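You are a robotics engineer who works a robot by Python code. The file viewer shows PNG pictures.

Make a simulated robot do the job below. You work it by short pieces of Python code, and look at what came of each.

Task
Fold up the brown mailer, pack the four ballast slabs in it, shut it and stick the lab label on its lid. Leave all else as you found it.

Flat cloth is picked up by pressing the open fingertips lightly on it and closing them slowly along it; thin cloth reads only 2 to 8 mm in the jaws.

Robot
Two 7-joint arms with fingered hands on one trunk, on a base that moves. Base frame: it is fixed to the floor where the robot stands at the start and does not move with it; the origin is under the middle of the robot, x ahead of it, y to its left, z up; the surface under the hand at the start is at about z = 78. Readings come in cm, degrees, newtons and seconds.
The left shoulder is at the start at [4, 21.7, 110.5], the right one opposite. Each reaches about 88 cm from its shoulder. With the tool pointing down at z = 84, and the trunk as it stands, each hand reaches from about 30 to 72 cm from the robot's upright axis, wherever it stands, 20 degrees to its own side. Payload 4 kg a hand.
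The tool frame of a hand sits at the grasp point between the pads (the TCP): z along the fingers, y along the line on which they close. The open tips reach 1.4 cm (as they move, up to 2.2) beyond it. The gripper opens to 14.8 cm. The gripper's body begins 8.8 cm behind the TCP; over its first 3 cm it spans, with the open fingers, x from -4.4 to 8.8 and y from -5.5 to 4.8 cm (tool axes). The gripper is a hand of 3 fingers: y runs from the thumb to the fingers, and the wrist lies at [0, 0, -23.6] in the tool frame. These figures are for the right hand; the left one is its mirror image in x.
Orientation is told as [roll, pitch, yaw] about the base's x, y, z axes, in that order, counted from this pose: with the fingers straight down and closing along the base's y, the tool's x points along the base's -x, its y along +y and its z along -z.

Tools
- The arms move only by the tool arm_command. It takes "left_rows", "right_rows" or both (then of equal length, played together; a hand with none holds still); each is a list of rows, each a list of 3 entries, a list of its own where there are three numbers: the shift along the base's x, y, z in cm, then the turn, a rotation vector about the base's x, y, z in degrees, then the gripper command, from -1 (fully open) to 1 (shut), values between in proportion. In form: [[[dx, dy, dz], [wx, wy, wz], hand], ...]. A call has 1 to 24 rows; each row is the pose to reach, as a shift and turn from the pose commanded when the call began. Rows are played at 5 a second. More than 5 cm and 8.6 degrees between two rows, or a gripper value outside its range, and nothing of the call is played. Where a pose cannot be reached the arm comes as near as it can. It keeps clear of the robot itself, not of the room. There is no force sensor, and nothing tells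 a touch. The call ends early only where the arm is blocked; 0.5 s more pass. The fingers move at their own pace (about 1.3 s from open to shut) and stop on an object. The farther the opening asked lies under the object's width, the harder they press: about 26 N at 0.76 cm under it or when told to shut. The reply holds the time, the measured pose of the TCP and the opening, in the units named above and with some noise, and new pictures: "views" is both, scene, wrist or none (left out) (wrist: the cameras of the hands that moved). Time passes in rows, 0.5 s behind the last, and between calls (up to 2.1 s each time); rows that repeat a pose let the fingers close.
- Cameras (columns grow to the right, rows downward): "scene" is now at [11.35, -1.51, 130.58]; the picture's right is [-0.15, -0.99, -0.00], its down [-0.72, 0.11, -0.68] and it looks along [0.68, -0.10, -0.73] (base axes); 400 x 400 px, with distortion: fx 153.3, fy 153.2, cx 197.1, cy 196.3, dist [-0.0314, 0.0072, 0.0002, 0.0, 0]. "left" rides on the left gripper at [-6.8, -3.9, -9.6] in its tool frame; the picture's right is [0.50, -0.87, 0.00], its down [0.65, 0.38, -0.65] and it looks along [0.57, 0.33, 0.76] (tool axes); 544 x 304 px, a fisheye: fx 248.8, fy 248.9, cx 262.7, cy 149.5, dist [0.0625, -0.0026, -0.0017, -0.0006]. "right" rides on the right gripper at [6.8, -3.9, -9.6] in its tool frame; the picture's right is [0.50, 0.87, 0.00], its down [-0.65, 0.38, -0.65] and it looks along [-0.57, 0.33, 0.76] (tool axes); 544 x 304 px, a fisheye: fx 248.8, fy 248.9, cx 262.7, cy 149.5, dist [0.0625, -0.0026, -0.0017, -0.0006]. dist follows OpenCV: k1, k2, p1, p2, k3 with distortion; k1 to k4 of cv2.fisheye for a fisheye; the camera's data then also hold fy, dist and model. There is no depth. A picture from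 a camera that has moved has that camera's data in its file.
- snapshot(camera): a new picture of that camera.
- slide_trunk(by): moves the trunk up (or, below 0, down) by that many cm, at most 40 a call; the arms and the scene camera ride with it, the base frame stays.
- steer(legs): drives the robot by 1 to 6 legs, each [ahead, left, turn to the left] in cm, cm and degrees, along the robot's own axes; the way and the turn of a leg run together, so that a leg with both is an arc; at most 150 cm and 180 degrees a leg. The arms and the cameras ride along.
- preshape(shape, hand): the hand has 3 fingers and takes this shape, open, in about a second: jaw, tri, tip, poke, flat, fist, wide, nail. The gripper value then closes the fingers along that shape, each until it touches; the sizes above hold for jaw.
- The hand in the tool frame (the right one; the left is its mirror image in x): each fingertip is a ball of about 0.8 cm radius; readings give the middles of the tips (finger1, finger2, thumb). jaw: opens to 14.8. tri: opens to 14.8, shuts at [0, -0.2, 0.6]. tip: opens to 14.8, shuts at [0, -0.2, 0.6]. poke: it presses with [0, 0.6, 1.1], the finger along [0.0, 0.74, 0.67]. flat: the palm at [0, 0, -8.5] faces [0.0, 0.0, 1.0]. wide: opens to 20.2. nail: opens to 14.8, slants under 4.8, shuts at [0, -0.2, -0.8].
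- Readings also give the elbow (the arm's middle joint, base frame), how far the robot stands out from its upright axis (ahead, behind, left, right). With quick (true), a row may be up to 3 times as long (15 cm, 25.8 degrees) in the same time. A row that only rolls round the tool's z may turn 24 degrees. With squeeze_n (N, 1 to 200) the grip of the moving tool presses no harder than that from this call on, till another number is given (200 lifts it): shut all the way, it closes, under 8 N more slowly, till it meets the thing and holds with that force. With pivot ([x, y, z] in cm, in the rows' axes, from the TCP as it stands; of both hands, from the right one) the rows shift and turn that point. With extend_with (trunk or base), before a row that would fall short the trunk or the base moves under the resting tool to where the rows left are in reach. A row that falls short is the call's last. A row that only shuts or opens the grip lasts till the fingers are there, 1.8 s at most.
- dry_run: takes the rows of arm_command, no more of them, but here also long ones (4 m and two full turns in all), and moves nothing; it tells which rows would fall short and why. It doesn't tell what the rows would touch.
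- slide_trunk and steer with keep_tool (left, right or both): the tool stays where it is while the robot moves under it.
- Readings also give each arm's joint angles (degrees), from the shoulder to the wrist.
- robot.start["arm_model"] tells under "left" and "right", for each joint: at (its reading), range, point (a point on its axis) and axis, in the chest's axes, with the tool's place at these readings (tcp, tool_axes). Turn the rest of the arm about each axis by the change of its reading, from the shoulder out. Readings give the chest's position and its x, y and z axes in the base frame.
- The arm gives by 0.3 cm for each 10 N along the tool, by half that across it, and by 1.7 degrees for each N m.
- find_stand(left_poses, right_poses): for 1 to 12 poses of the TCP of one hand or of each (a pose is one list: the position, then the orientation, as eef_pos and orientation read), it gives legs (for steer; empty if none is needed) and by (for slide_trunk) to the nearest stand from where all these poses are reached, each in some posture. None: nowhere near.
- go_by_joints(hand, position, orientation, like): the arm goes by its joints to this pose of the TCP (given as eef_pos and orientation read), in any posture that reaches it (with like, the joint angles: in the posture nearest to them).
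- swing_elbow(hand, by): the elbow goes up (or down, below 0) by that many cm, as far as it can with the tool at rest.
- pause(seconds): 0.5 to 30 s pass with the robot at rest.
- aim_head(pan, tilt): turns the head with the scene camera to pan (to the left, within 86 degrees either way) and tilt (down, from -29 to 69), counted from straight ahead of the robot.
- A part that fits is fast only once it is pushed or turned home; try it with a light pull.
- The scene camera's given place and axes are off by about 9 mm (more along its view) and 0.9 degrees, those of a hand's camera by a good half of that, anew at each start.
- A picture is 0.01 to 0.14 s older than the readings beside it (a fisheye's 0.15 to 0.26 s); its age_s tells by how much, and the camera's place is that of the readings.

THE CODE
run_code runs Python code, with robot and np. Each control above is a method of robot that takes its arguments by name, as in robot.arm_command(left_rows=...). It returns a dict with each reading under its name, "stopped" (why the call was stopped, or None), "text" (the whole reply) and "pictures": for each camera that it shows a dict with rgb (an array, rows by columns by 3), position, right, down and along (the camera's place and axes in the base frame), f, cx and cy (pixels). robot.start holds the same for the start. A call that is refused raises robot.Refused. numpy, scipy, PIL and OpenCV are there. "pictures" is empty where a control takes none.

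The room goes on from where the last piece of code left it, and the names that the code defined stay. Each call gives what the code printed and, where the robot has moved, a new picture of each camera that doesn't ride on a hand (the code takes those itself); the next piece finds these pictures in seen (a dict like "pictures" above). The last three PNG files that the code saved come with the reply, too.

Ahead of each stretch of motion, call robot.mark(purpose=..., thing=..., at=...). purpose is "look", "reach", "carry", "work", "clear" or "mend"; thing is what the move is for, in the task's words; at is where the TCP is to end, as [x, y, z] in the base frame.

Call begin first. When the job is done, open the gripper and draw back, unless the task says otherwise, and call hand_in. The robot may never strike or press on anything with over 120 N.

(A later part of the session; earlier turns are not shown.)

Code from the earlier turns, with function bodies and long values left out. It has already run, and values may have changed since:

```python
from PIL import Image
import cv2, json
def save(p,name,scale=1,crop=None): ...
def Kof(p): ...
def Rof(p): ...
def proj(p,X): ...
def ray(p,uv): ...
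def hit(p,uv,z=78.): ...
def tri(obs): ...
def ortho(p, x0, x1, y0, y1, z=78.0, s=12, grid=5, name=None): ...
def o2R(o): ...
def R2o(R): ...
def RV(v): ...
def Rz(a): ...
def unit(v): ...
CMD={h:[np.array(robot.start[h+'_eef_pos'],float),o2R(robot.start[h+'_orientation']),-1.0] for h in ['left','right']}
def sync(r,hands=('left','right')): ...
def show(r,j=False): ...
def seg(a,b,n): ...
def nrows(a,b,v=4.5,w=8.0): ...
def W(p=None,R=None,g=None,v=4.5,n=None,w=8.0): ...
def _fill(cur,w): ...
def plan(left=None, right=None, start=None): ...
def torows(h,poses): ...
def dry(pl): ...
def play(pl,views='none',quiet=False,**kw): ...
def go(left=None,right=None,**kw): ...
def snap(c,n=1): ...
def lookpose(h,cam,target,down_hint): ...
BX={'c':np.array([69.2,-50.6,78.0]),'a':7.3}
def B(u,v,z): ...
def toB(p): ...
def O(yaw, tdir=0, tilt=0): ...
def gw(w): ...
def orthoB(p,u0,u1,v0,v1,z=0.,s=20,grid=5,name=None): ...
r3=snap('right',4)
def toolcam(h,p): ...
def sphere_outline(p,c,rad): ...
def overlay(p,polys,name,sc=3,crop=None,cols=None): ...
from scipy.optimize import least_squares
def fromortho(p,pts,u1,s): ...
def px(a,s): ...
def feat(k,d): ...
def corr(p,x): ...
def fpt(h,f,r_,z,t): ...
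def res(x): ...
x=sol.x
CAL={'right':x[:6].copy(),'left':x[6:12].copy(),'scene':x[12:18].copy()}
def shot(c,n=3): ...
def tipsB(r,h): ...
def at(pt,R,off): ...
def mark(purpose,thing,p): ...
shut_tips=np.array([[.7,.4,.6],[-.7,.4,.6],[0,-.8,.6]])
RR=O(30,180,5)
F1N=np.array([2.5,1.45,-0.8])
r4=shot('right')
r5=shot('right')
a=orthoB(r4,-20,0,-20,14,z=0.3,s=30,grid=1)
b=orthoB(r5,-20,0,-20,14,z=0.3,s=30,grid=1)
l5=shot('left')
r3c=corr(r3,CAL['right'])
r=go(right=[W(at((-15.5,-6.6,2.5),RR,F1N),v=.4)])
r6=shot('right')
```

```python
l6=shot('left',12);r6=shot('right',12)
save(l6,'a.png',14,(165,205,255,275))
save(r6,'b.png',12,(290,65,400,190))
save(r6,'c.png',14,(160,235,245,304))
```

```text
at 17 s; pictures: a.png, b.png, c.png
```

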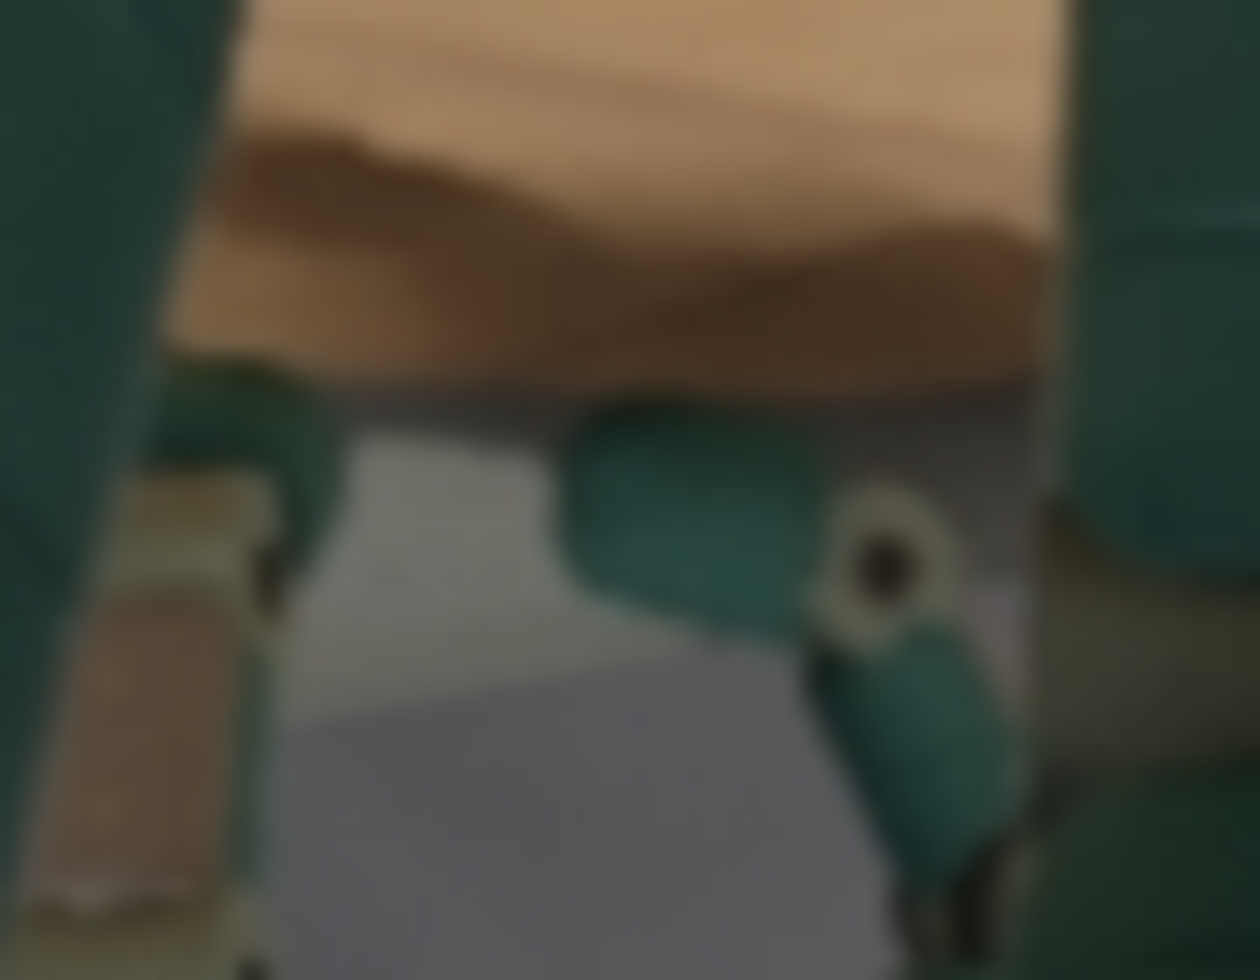

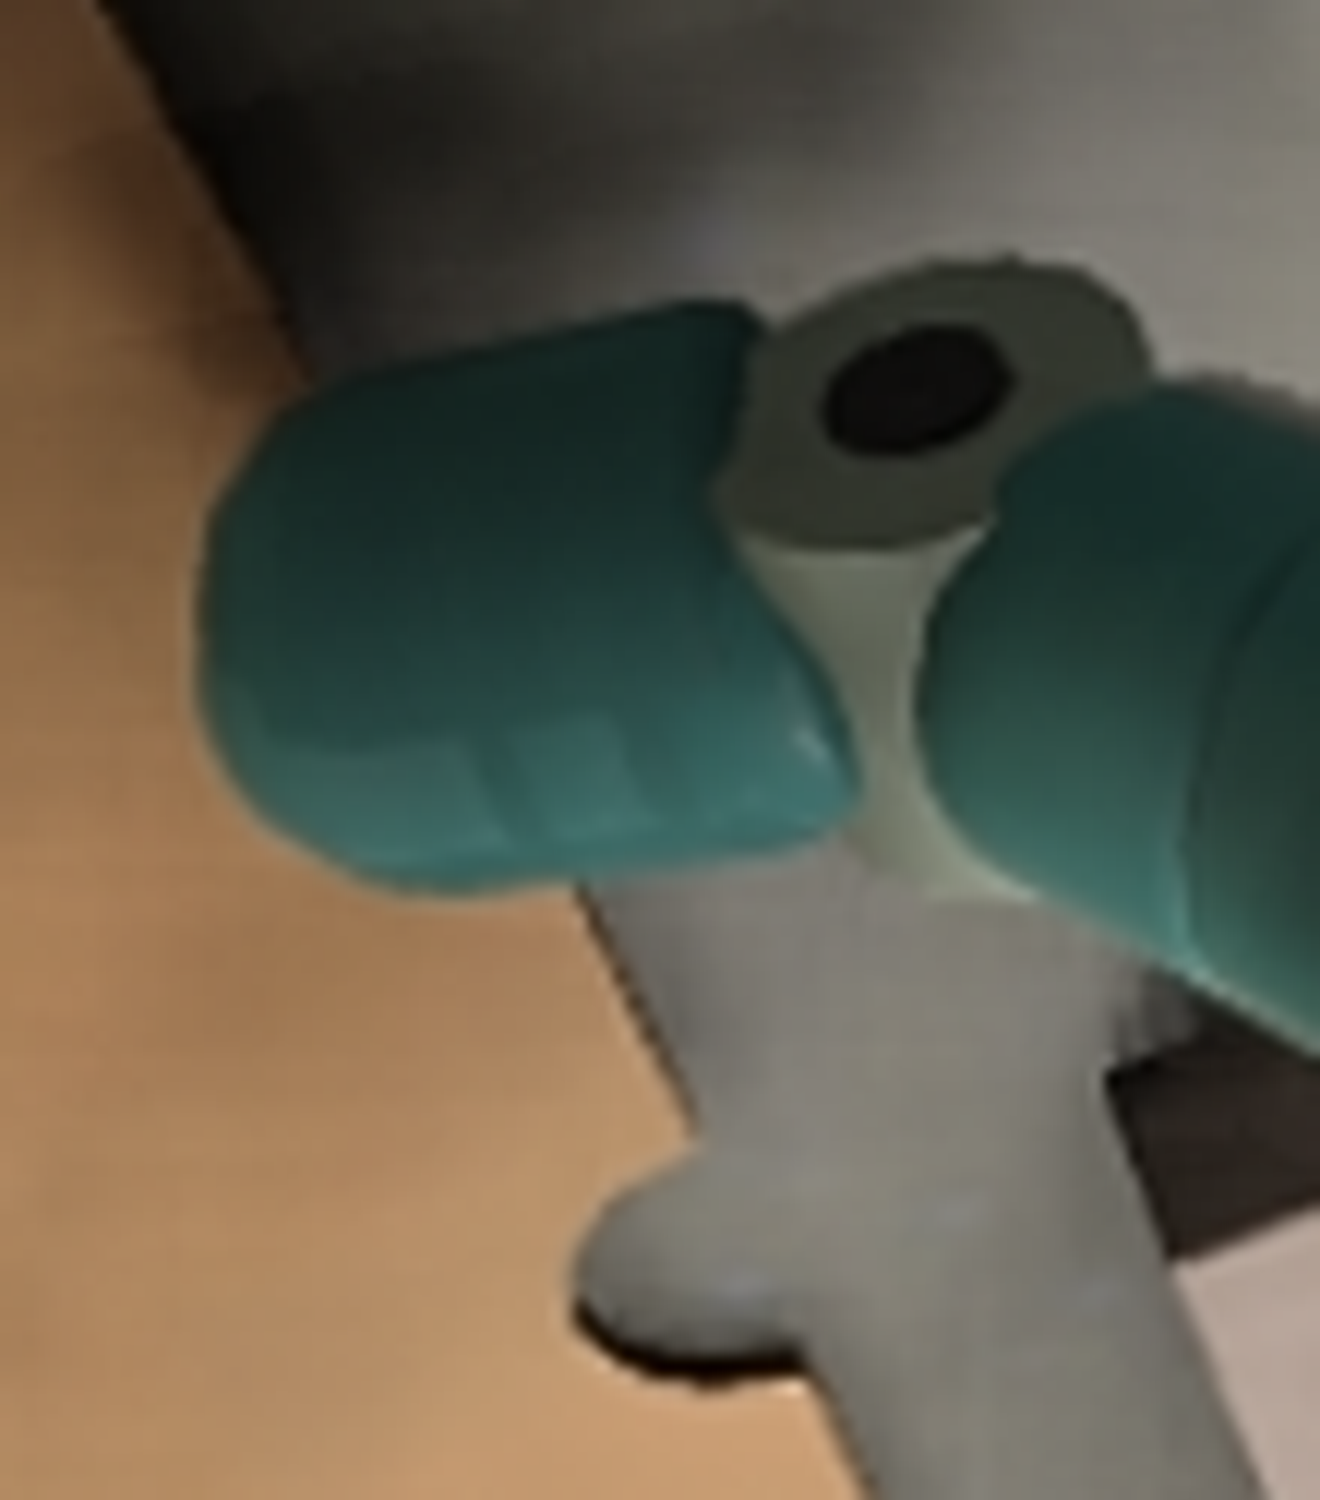

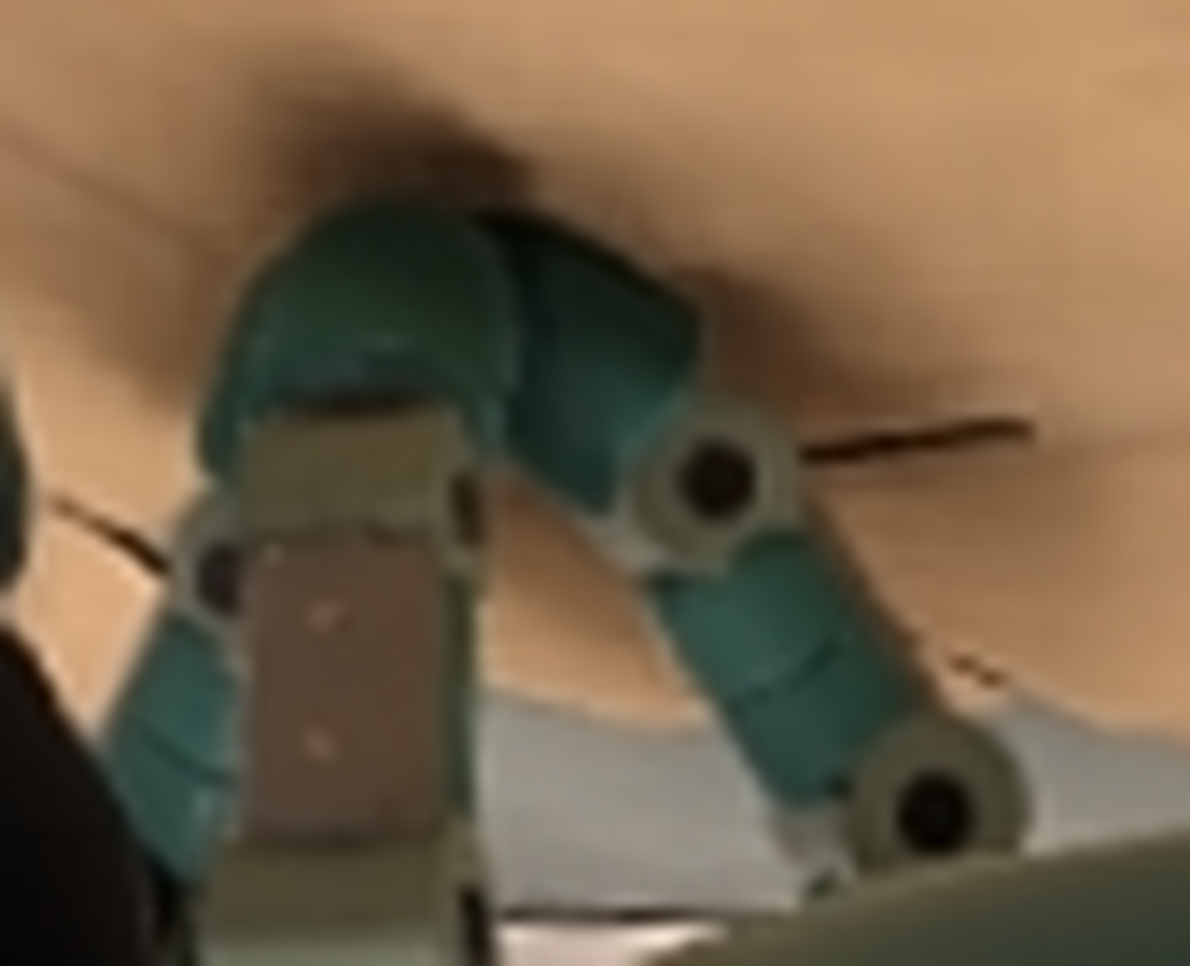

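```python
obs={'s121':[(1125,131),(1214,108),(1187,72)],'s120t':[(902,484),(971,472),(968,424)],'s120b':[(893,440),(958,430),(955,386)],'speck':[(1275,211),(1331,198),(1310,163)],'corner':[(607,98),(685,53),(660,17)],'slitL':[(740,667),(773,667),(776,636)],'notch':[(824,459),(884,448),(871,402)],'KR':[(111,453),(116,448),(134,423)]}
zz={'s121':1.5,'s120t':1.5,'s120b':.2,'speck':.2}
for k,v in obs.items():
    print(k,[np.round(toB(hit(p_,px(uv,2.5),78+zz.get(k,.4))[0])[:2],2) for p_,uv in zip((r4,r5,r6),v)])
for k,uv in {'s121':(934,16),'s120b':(950,188),'speck':(1067,72),'corner':(645,22),'slitL':(745,515)}.items():
    print(k,[(np.round(toB(t[0]),2),np.round(t[1],2)) for t in [tri([(r3c,px(uv,2.5)),(p_,px(w_,2.5))]) for p_,w_ in zip((r4,r5,r6),obs[k])]])
print([toB(p_['position']) for p_ in (r3c,r4,r5,r6)])
```

```text
s121 [array([-23.6 ,  -7.95]), array([-23.69,  -7.77]), array([-23.71,  -7.73])]
s120t [array([-17.69,  -0.78]), array([-17.71,  -0.46]), array([-17.57,  -0.43])]
s120b [array([-17.73,  -0.9 ]), array([-17.73,  -0.51]), array([-17.59,  -0.51])]
speck [array([-28.07,  -3.88]), array([-28.18,  -3.61]), array([-28.29,  -3.54])]
corner [array([-15.95, -11.53]), array([-15.77, -11.53]), array([-15.08, -12.01])]
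slitL [array([-7.85, 11.62]), array([-7.68, 12.05]), array([-7.36, 12.03])]
notch [array([-15.93,  -1.23]), array([-15.81,  -0.98]), array([-15.33,  -1.19])]
KR [array([  7.93, -11.49]), array([  8.31, -11.42]), array([  9.29, -11.46])]
s121 [(array([-23.88,  -7.72,   1.08]), array([0.07, 0.07])), (array([-23.77,  -7.81,   1.45]), array([0.08, 0.08])), (array([-23.76,  -7.81,   1.5 ]), array([0.09, 0.09]))]
s120b [(array([-19.73,  -6.45,   6.16]), array([1.82, 1.82])), (array([-19.4 ,  -5.74,   5.51]), array([2.12, 2.12])), (array([-18.99,  -7.16,   7.55]), array([2.09, 2.09]))]
speck [(array([-28.61,  -3.35,  -0.38]), array([0.04, 0.04])), (array([-28.36,  -3.54,   0.07]), array([0.07, 0.07])), (array([-28.28,  -3.64,   0.25]), array([0.07, 0.07]))]
corner [(array([-15.97, -11.54,   0.44]), array([0.01, 0.01])), (array([-16.  , -11.72,   1.51]), array([0.08, 0.08])), (array([-17.11, -13.45,  12.89]), array([0.32, 0.32]))]
slitL [(array([-7.8 , 11.96,  0.29]), array([0.09, 0.09])), (array([-7.93, 11.63,  0.57]), array([0.09, 0.09])), (array([-7.85, 11.42,  0.7 ]), array([0.24, 0.24]))]
[array([-17.87, -14.11,  20.37]), array([-18.99, -13.69,  10.46]), array([-17.25, -13.63,  10.37]), array([-16.89, -13.62,  11.83])]
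at 17 s; pictures: none, as the robot has not moved
```

```python
DIM=x[25:40].copy()*1.0
def fitblank(obs,z=78.38):
    def f(q):
        return np.concatenate([(proj(p_,np.array([feat(k,DIM) for k in o])@Rz(q[2]).T+[q[0],q[1],z])-np.array([px(v,s) for v in o.values()])).ravel() for p_,s,o in obs])
    so=least_squares(f,[*BX['c'][:2],BX['a']],loss='soft_l1');print('fit',so.x,'res',np.round(so.fun,1));return so.x
q=fitblank([(r6,2.5,dict(AR=(352,221),KR=(134,423),FER=(660,17),AL=(776,636),FEL=(953,595),OFL=(833,686),IFL=(864,721),HR=(100,483)))])
q=fitblank([(r5,2.5,dict(KR=(116,448),FER=(685,53),AL=(773,667),FEL=(955,628),OFL=(829,711),IFL=(857,745),HR=(82,503)))])
q=fitblank([(r4,2.5,dict(KR=(111,453),FER=(607,98),AL=(740,667),FEL=(918,632),OFL=(799,711),IFL=(831,744),HR=(75,497)))])
save(l6,'a.png',2.5)
```

```text
fit [ 69.76 -50.21   9.55] res [ 2.4  0.1  1.6 -1.5 -0.7  0.2 -1.2 -2.5  0.2 -3.  -0.1 -1.2 -0.4 -0.2  1.7 -1.9]
fit [ 69.25 -50.09   8.44] res [ 0.8 -0.7 -0.1  0.3 -0.6 -1.2  0.5 -1.1 -0.2  0.1 -0.2 -0.3  1.1 -1.3]
fit [ 69.16 -50.24   7.98] res [-0.8 -1.1  0.1 -0.1 -0.8 -0.1 -0.   0.5  0.3  1.   0.2  0.8  1.6  1.1]
at 17 s; pictures: a.png
```

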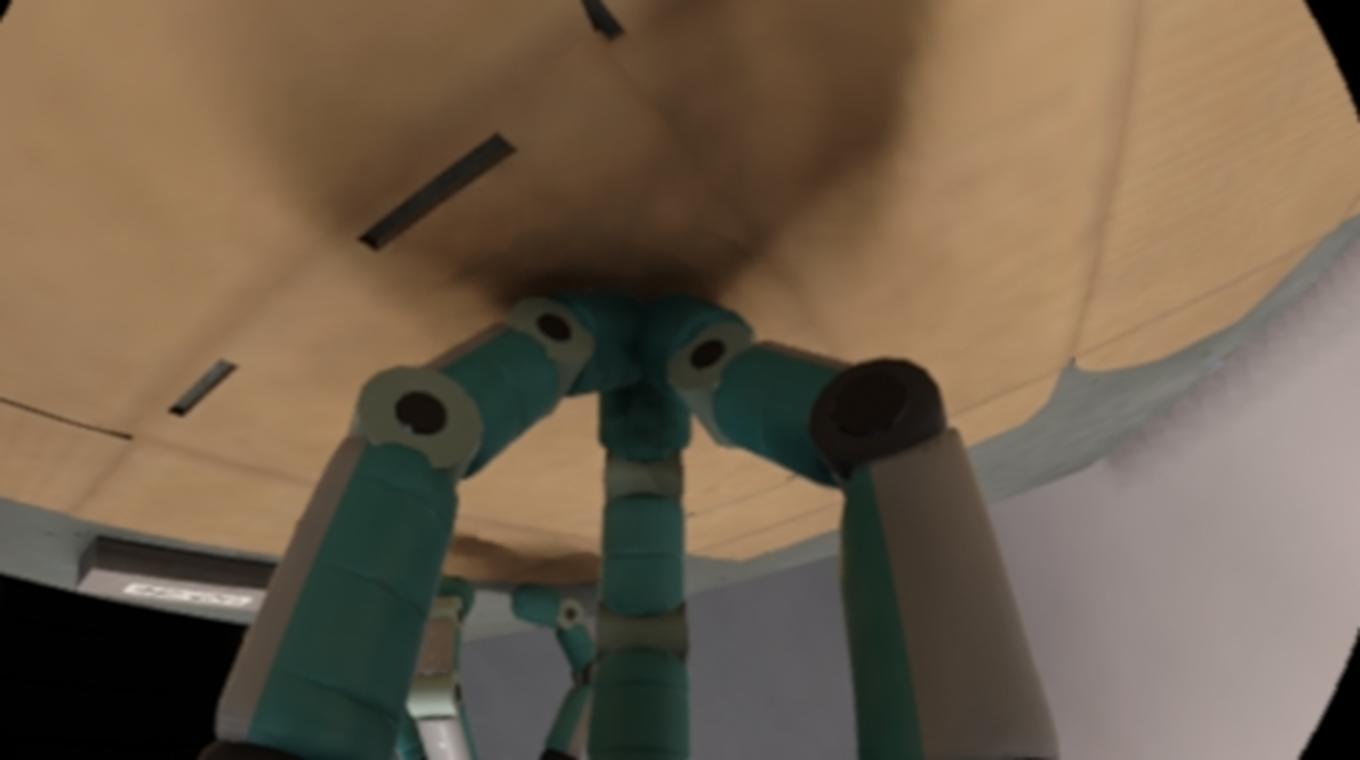

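```python
def fit2(p_,s,o):
    def f(q):
        X=[]
        for k in o:
            a=feat(k,DIM).copy()
            if k[:2] in('FE','FC'):
                L=-a[0]-7.8;a[0]=-7.8-L*np.cos(np.radians(q[4]));a[2]=L*np.sin(np.radians(q[4]))
            X.append(a)
        return (proj(p_,np.array(X)@Rz(q[2]).T+[q[0],q[1],q[3]])-np.array([px(v,s) for v in o.values()])).ravel()
    so=least_squares(f,[*BX['c'][:2],BX['a'],78.4,0]);print('fit',so.x,'res',np.round(so.fun,1))
fit2(r6,2.5,dict(AR=(352,221),KR=(134,423),FER=(660,17),AL=(776,636),FEL=(953,595),OFL=(833,686),IFL=(864,721),HR=(100,483)))
fit2(r5,2.5,dict(KR=(116,448),FER=(685,53),AL=(773,667),FEL=(955,628),OFL=(829,711),IFL=(857,745),HR=(82,503)))
fit2(r4,2.5,dict(KR=(111,453),FER=(607,98),AL=(740,667),FEL=(918,632),OFL=(799,711),IFL=(831,744),HR=(75,497)))
a=np.vstack([cv2.resize(p_['rgb'][195:250,0:300],None,fx=5,fy=5,interpolation=cv2.INTER_CUBIC) for p_ in (l5,l6)])
Image.fromarray(a).save('a.png')
```

```text
fit [ 69.7  -50.3    9.49  78.64   0.73] res [ 0.6  0.9 -0.2 -0.4 -0.4 -0.2 -0.9 -0.6  1.3 -0.2  0.1  0.4 -0.2  1.2  0.2 -0.8]
fit [ 69.23 -50.12   8.43  78.5   -0.16] res [-0.1  0.  -0.1  0.1 -0.5 -0.3  0.9 -0.3 -0.1  0.9 -0.1  0.4  0.5 -0.7]
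fit [ 69.17 -50.24   7.97  78.35   0.01] res [-0.6 -1.3  0.1 -0.2 -0.8 -0.3 -0.2  0.2  0.2  0.8  0.2  0.7  1.7  0.9]
at 17 s; pictures: a.png
```

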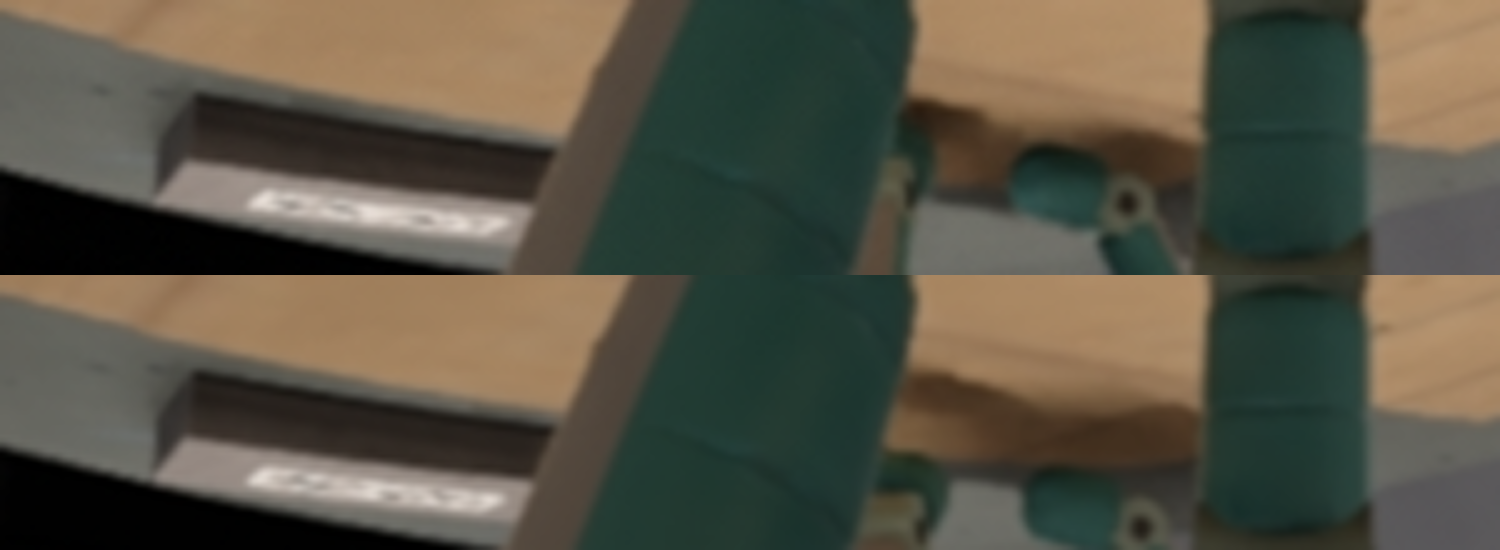

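```python
BX['c']=np.array([69.55,-50.3,78.0]);BX['a']=9.5
RR=O(30,180,4)
mark('mend','front wall of the brown mailer',at((-15.7,-6.4,0.55),RR,F1N))
r=go(left=[W(CMD['left'][0]+[0,0,-.45]),W()],right=[W(at((-17.3,-6.4,2.0),RR,F1N),RR),W(at((-17.2,-6.4,0.5),RR,F1N),v=.6)])
print(tipsB(r,'right'),r['right_fingertips'],tipsB(r,'left'))
r7=shot('right')
r=go(right=[W(at((-15.4,-6.4,0.5),RR,F1N),v=.4)])
print(tipsB(r,'right'),r['right_fingertips'])
r8=shot('right');save(r7,'a.png',2.5);save(r8,'b.png',2.5)
```

```text
t 18.6 stopped None
  left [ 72.81 -43.6   79.89] [-0.2, 25.4, 98.0] w 0.0 err [ 0.23 -0.03  0.9 ] 0.5 ('J', [81.3, 10.5, -88.5, 34.9, -96.2, 85.7, -3.2], 'elb', [44.25, -27.48, 104.98])
  right [ 56.58 -59.14  78.16] [-1.5, -3.6, 39.7] w 4.27 err [ 0.04 -0.17  0.26] 0.5 ('J', [78.4, 24.0, -89.4, 99.9, -137.5, 104.0, 99.6], 'elb', [47.92, -86.65, 103.63])
[[-17.22  -6.52   0.78]
 [-12.83  -4.03   1.22]
 [-12.88  -9.22   1.01]] [[2.49, 1.52, -0.82], [-2.57, 1.47, -0.94], [0.09, -2.99, -0.78]] [[4.2  6.14 1.1 ]
 [4.12 5.38 1.57]
 [4.89 5.75 1.41]]
t 20.3 stopped None
  left [ 72.78 -43.62  79.89] [-0.3, 25.4, 97.9] w 0.0 err [ 0.2  -0.05  0.9 ] 0.5 ('J', [81.3, 10.3, -88.5, 34.5, -96.2, 85.7, -3.5], 'elb', [44.06, -27.93, 105.29])
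  right [ 57.94 -58.82  78.38] [-1.2, -3.0, 39.7] w 4.85 err [-0.38 -0.15  0.48] 0.9 ('J', [78.9, 22.7, -89.3, 95.2, -135.9, 103.7, 96.4], 'elb', [47.85, -85.63, 103.5])
[[-16.51  -6.49   0.85]
 [-11.34  -3.89   1.28]
 [-11.37  -9.09   1.19]] [[3.13, 1.82, -0.67], [-2.66, 1.47, -0.79], [-0.02, -3.01, -0.75]]
at 20 s; pictures: scene, a.png, b.png
```

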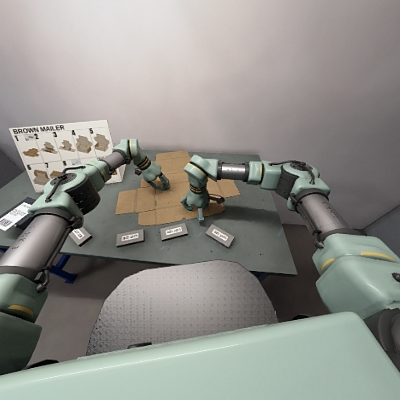

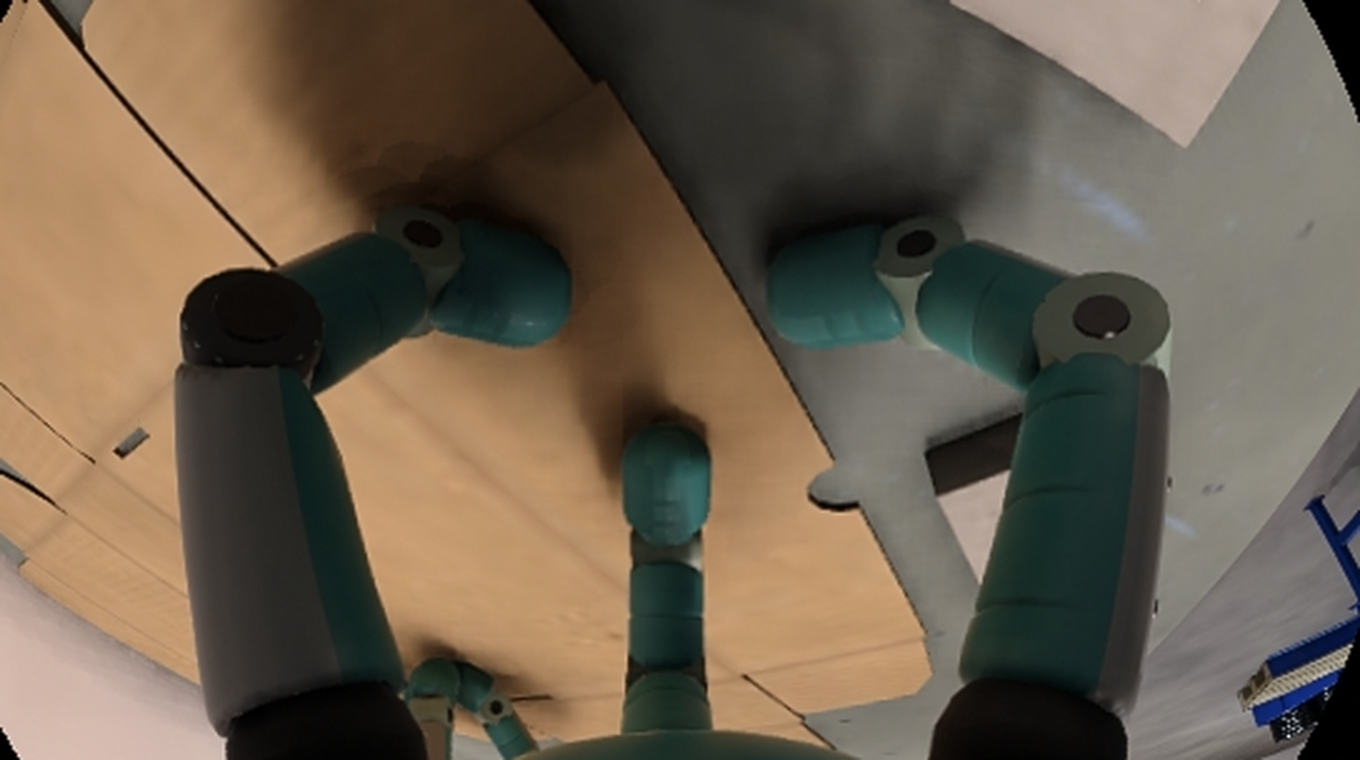

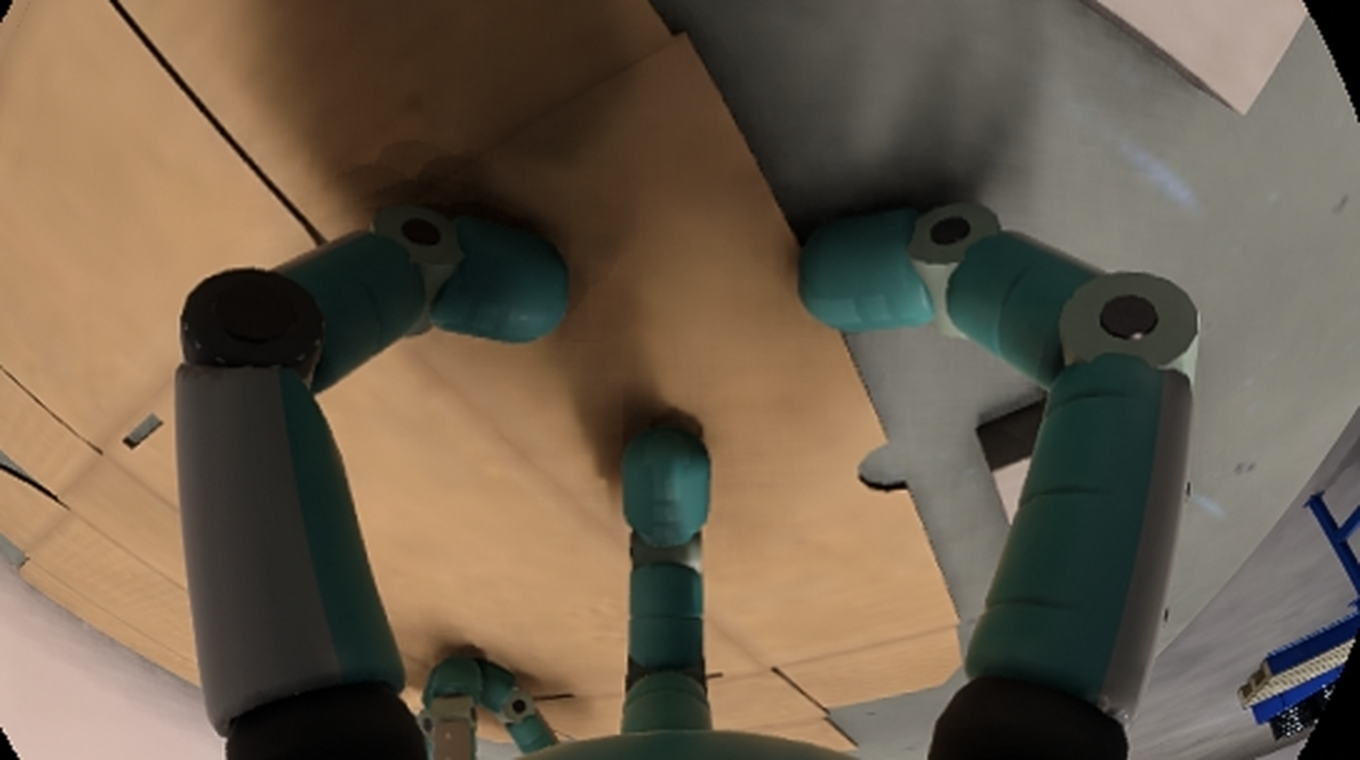

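```python
r=go(right=[W(at((-15.5,-6.4,1.5),RR,F1N),v=.25)])
print(tipsB(r,'right'),r['right_fingertips'])
r9=shot('right');save(r9,'a.png',2.5)
l9=shot('left');
a=np.vstack([cv2.resize(p_['rgb'][195:250,0:300],None,fx=5,fy=5,interpolation=cv2.INTER_CUBIC) for p_ in (l6,l9)])
Image.fromarray(a).save('b.png')
```

```text
t 22.0 stopped None
  left [ 72.85 -43.64  79.87] [-0.3, 25.4, 97.9] w 0.0 err [ 0.27 -0.07  0.88] 0.5 ('J', [81.3, 10.6, -88.4, 35.1, -96.3, 85.5, -3.0], 'elb', [43.99, -27.74, 105.13])
  right [ 58.05 -58.89  78.86] [-1.4, -3.1, 39.7] w 4.79 err [-0.17 -0.2  -0.04] 0.7 ('J', [79.6, 22.8, -89.2, 96.0, -135.8, 104.2, 96.6], 'elb', [48.28, -85.91, 103.8])
[[-16.06  -6.72   1.4 ]
 [-11.33  -3.91   1.75]
 [-11.26  -9.2    1.7 ]] [[2.89, 1.52, -0.73], [-2.62, 1.56, -0.79], [-0.02, -3.04, -0.77]]
at 22 s; pictures: scene, a.png, b.png
```

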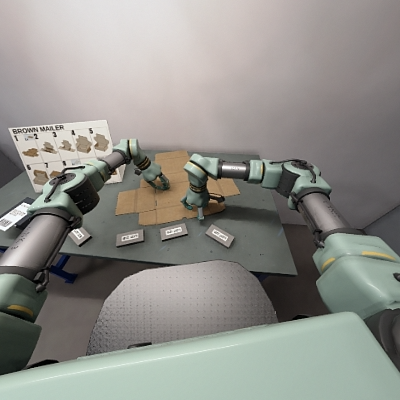

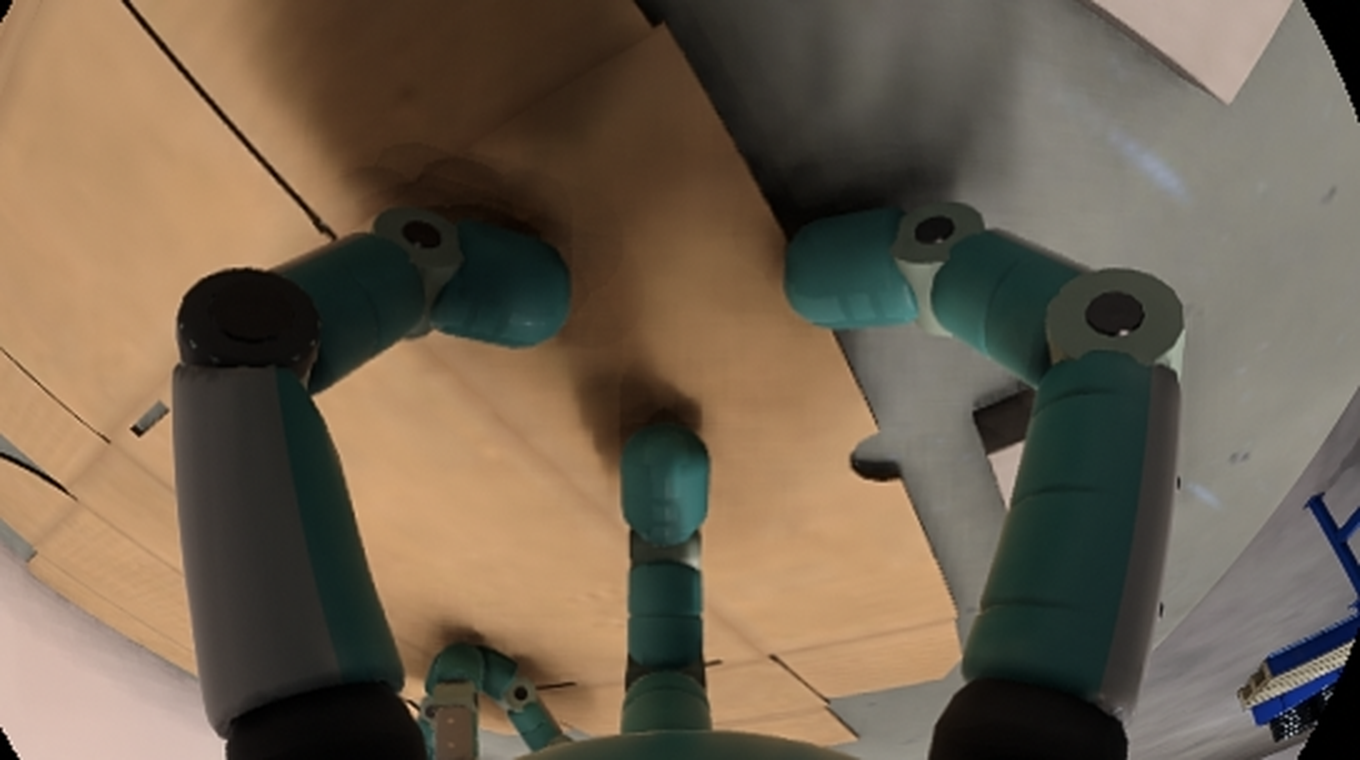

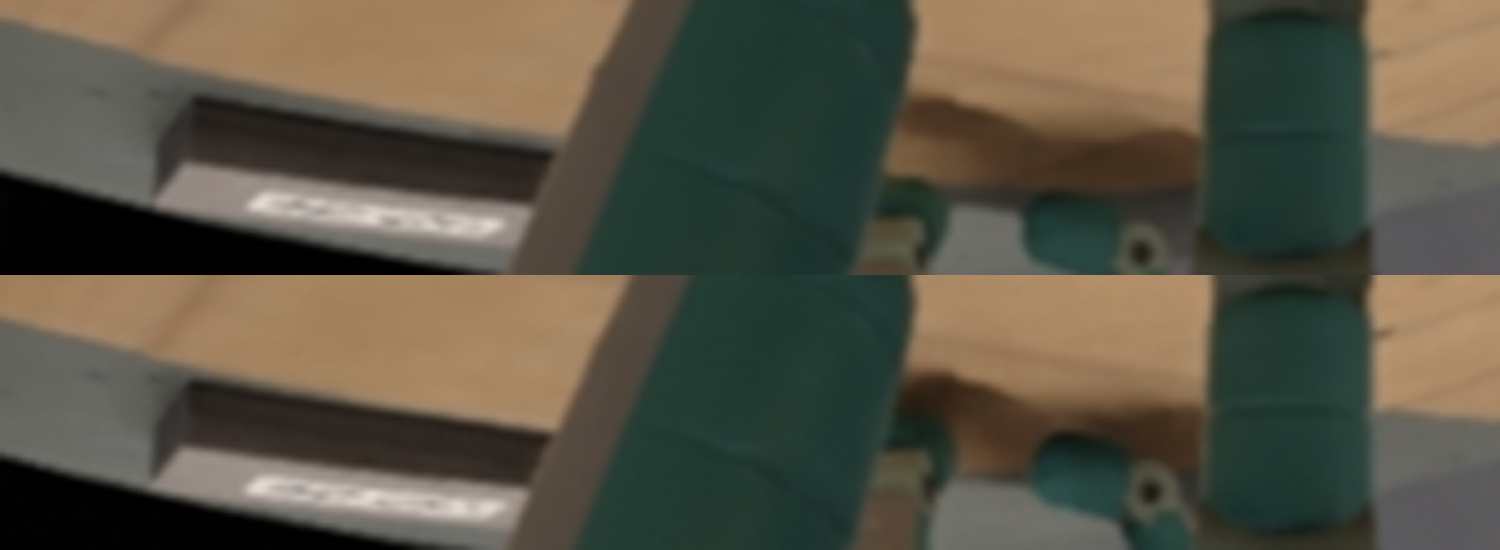

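```python
mark('work','front wall of the brown mailer',at((-13.2,-6.4,6.1),RR,F1N))
ws=[W(at((-7.98-7.35*np.cos(np.radians(t)),-6.4,0.9+7.35*np.sin(np.radians(t))),RR,F1N)) for t in (8,12,17,23,30,37,45)]
r=go(right=ws)
print(tipsB(r,'right'),r['right_fingertips'])
r10=shot('right');save(r10,'a.png',2.5)
l10=shot('left');save(l10,'b.png',2.5)
```

```text
t 23.9 stopped None
  left [ 72.84 -43.75  79.85] [-0.3, 25.5, 97.9] w 0.0 err [ 0.26 -0.18  0.86] 0.6 ('J', [81.3, 10.7, -88.4, 35.4, -96.3, 85.5, -2.9], 'elb', [44.19, -27.56, 105.07])
  right [ 60.55 -58.45  83.57] [-1.5, -3.5, 39.7] w 4.62 err [ 0.04 -0.14  0.07] 0.5 ('J', [85.0, 21.5, -88.1, 91.1, -132.1, 106.9, 91.5], 'elb', [48.69, -84.92, 107.41])
[[-13.14  -6.49   6.26]
 [ -8.8   -3.89   6.48]
 [ -8.73  -9.18   6.42]] [[2.44, 1.5, -0.88], [-2.62, 1.56, -0.79], [-0.02, -3.04, -0.77]]
at 24 s; pictures: scene, a.png, b.png
```

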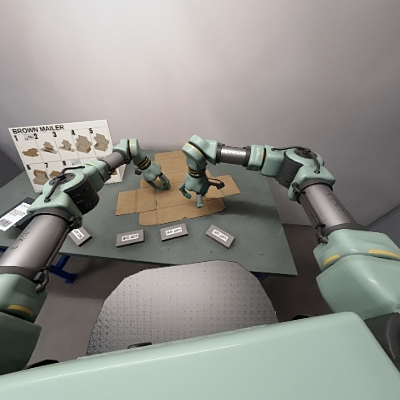

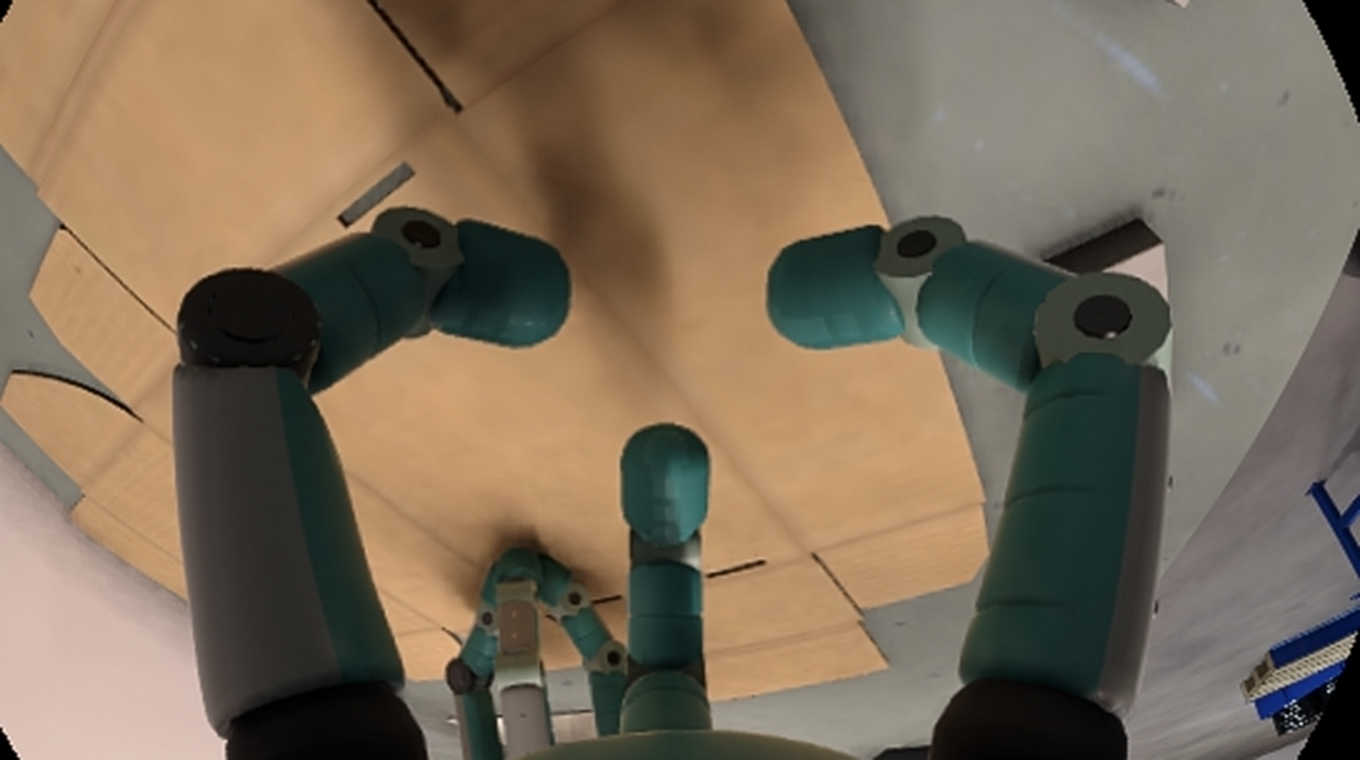

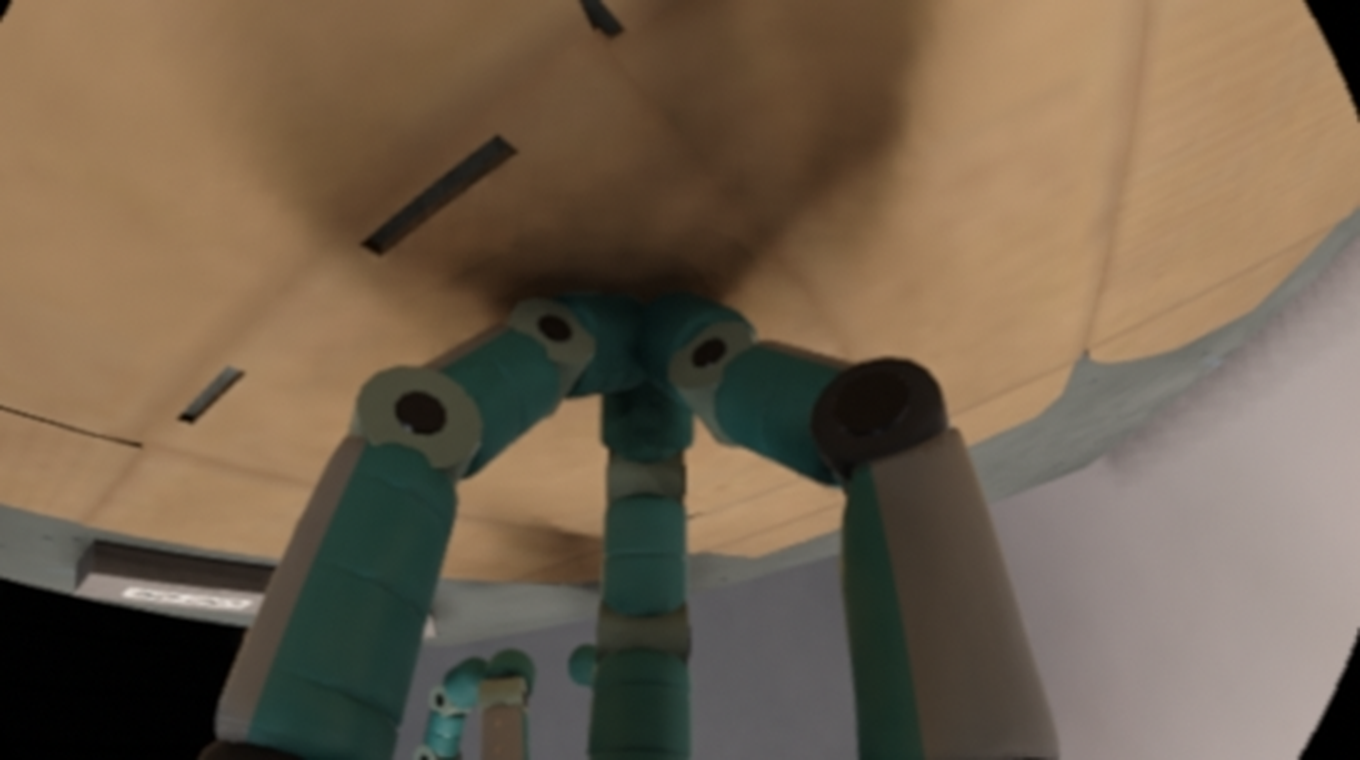

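```python
fit2(r9,2.5,dict(AR=(334,237),KR=(110,442),FER=(664,24),AL=(771,655),FEL=(955,618),OFL=(826,703),IFL=(859,738),HR=(76,497)))
fit2(r10,2.5,dict(AR=(459,110),S1R=(409,168),S2R=(343,221),AL=(813,553),FEL=(985,503),FCL=(981,577),OFL=(860,620),IFL=(889,668),HR=(141,419),S1L=(765,564),S2L=(707,576)))
s10=shot('scene',6);orthoB(s10,-30,45,-35,35,z=.3,s=15,name='a.png')
```

```text
fit [ 69.62 -50.32  10.27  78.41   2.56] res [ 0.2  0.5 -0.6 -0.6  0.  -0.1 -0.8 -0.6  0.6 -0.   0.8  0.  -0.7 -0.1  0.2  0.7]
fit [ 70.07 -50.23  11.32  78.77   0.46] res [ 0.3 -0.2  0.6 -0.8 -1.   0.5  0.1  0.2  0.7 -0.4 -3.5  1.2  2.1 -0.2  0.6 -0.2  0.3  0.8  0.2 -0.9 -0.6  0.4]
at 24 s; pictures: a.png
```

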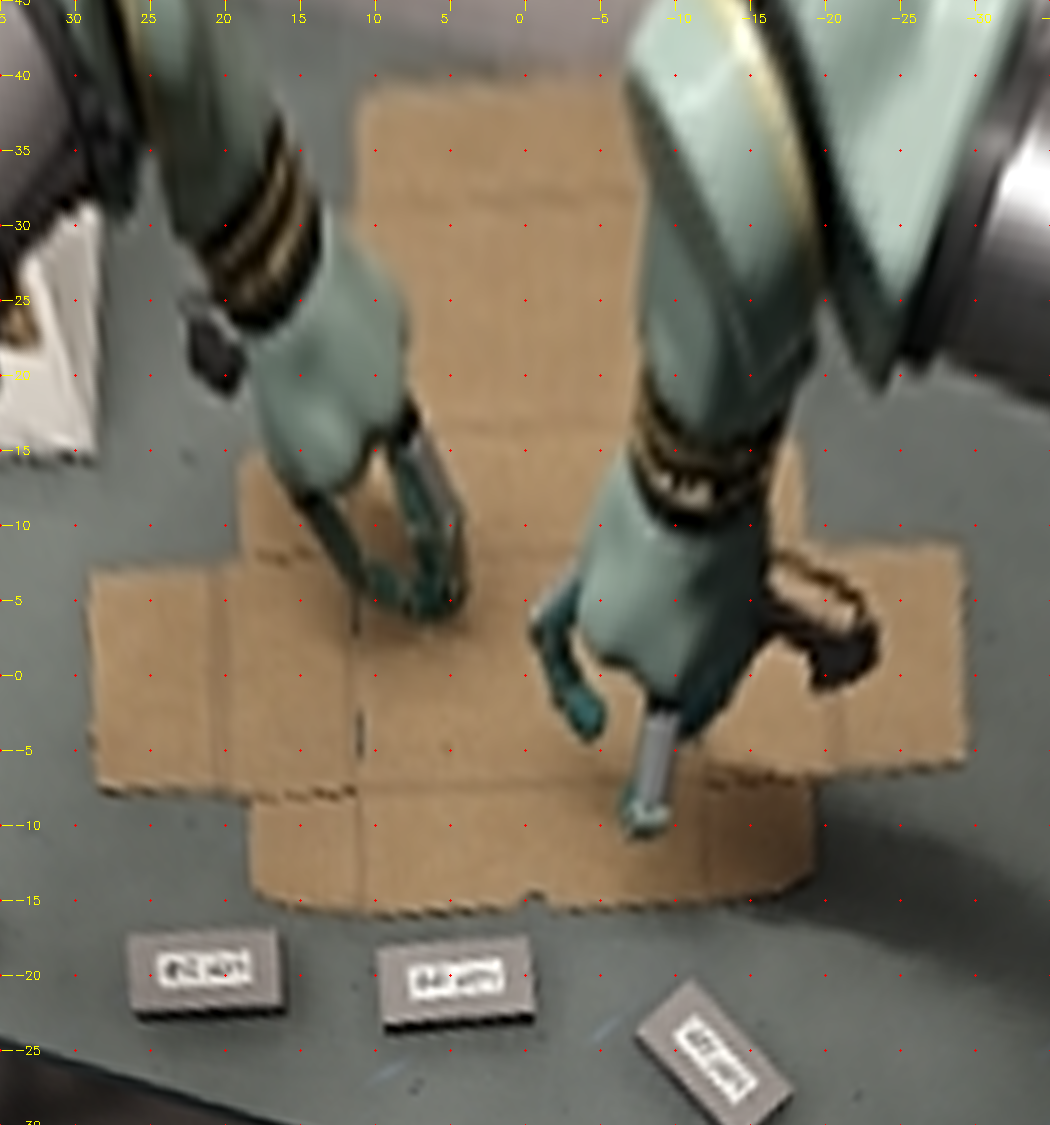

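```python
BX['c']=np.array([69.85,-50.35,78.0]);BX['a']=11.3
RR=O(30,180,5)
RL=O(90,105,35)
low=shut_tips[np.argmin((shut_tips@RL.T)[:,2])]*[.7,.7,1]
pL=at((4,-5,0.15),RL,low)
mark('mend','front wall of the brown mailer',at((-15.3,-6.2,0.65),RR,F1N))
pl=plan(left=[W(CMD['left'][0]+[0,0,2.2]),W(pL+[0,0,2.4],RL),W(pL,v=.8),W()],
        right=[W(at((-15.5,-6.3,4.5),RR,F1N),RR),W(at((-17.2,-6.2,2.0),RR,F1N)),W(at((-17.1,-6.2,0.6),RR,F1N),v=.6),W(at((-15.3,-6.2,0.65),RR,F1N),v=.45)])
d=dry(pl)
if 'every row' in d['text']:
    r=play(pl)
    print(tipsB(r,'right'),r['right_fingertips'],tipsB(r,'left'))
    r11=shot('right');save(r11,'a.png',2.5);l11=shot('left');save(l11,'b.png',2.5)
```

```text
12 rows; every row is in reach
left fingertips at the last pose, as now bent (base frame): [[74.9, -54.6, 78.3], [75.0, -55.4, 78.7], [75.7, -54.7, 78.6]]
right fingertips at the last pose, as now bent (base frame): [[56.1, -59.6, 78.7], [59.9, -56.2, 79.1], [60.9, -61.3, 79.1]]
t 27.0 stopped None
  left [ 75.11 -54.77  79.89] [-10.5, 34.0, 97.8] w 0.0 err [ 0.18 -0.27  0.94] 0.5 ('J', [76.8, 6.5, -82.9, 44.6, -99.2, 64.8, 18.0], 'elb', [43.98, -30.12, 102.71])
  right [ 58.71 -59.04  78.37] [-1.9, -3.7, 41.3] w 4.78 err [-0.24 -0.18  0.27] 0.9 ('J', [79.4, 22.9, -89.7, 94.6, -135.9, 102.7, 94.6], 'elb', [47.86, -86.06, 104.05])
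[[-16.31  -6.3    0.86]
 [-11.2   -3.68   1.28]
 [-11.15  -8.97   1.24]] [[3.13, 1.85, -0.76], [-2.62, 1.56, -0.79], [-0.02, -3.04, -0.77]] [[ 4.2  -5.31  1.2 ]
 [ 4.15 -6.19  1.73]
 [ 5.04 -5.64  1.62]]
at 27 s; pictures: scene, a.png, b.png
```

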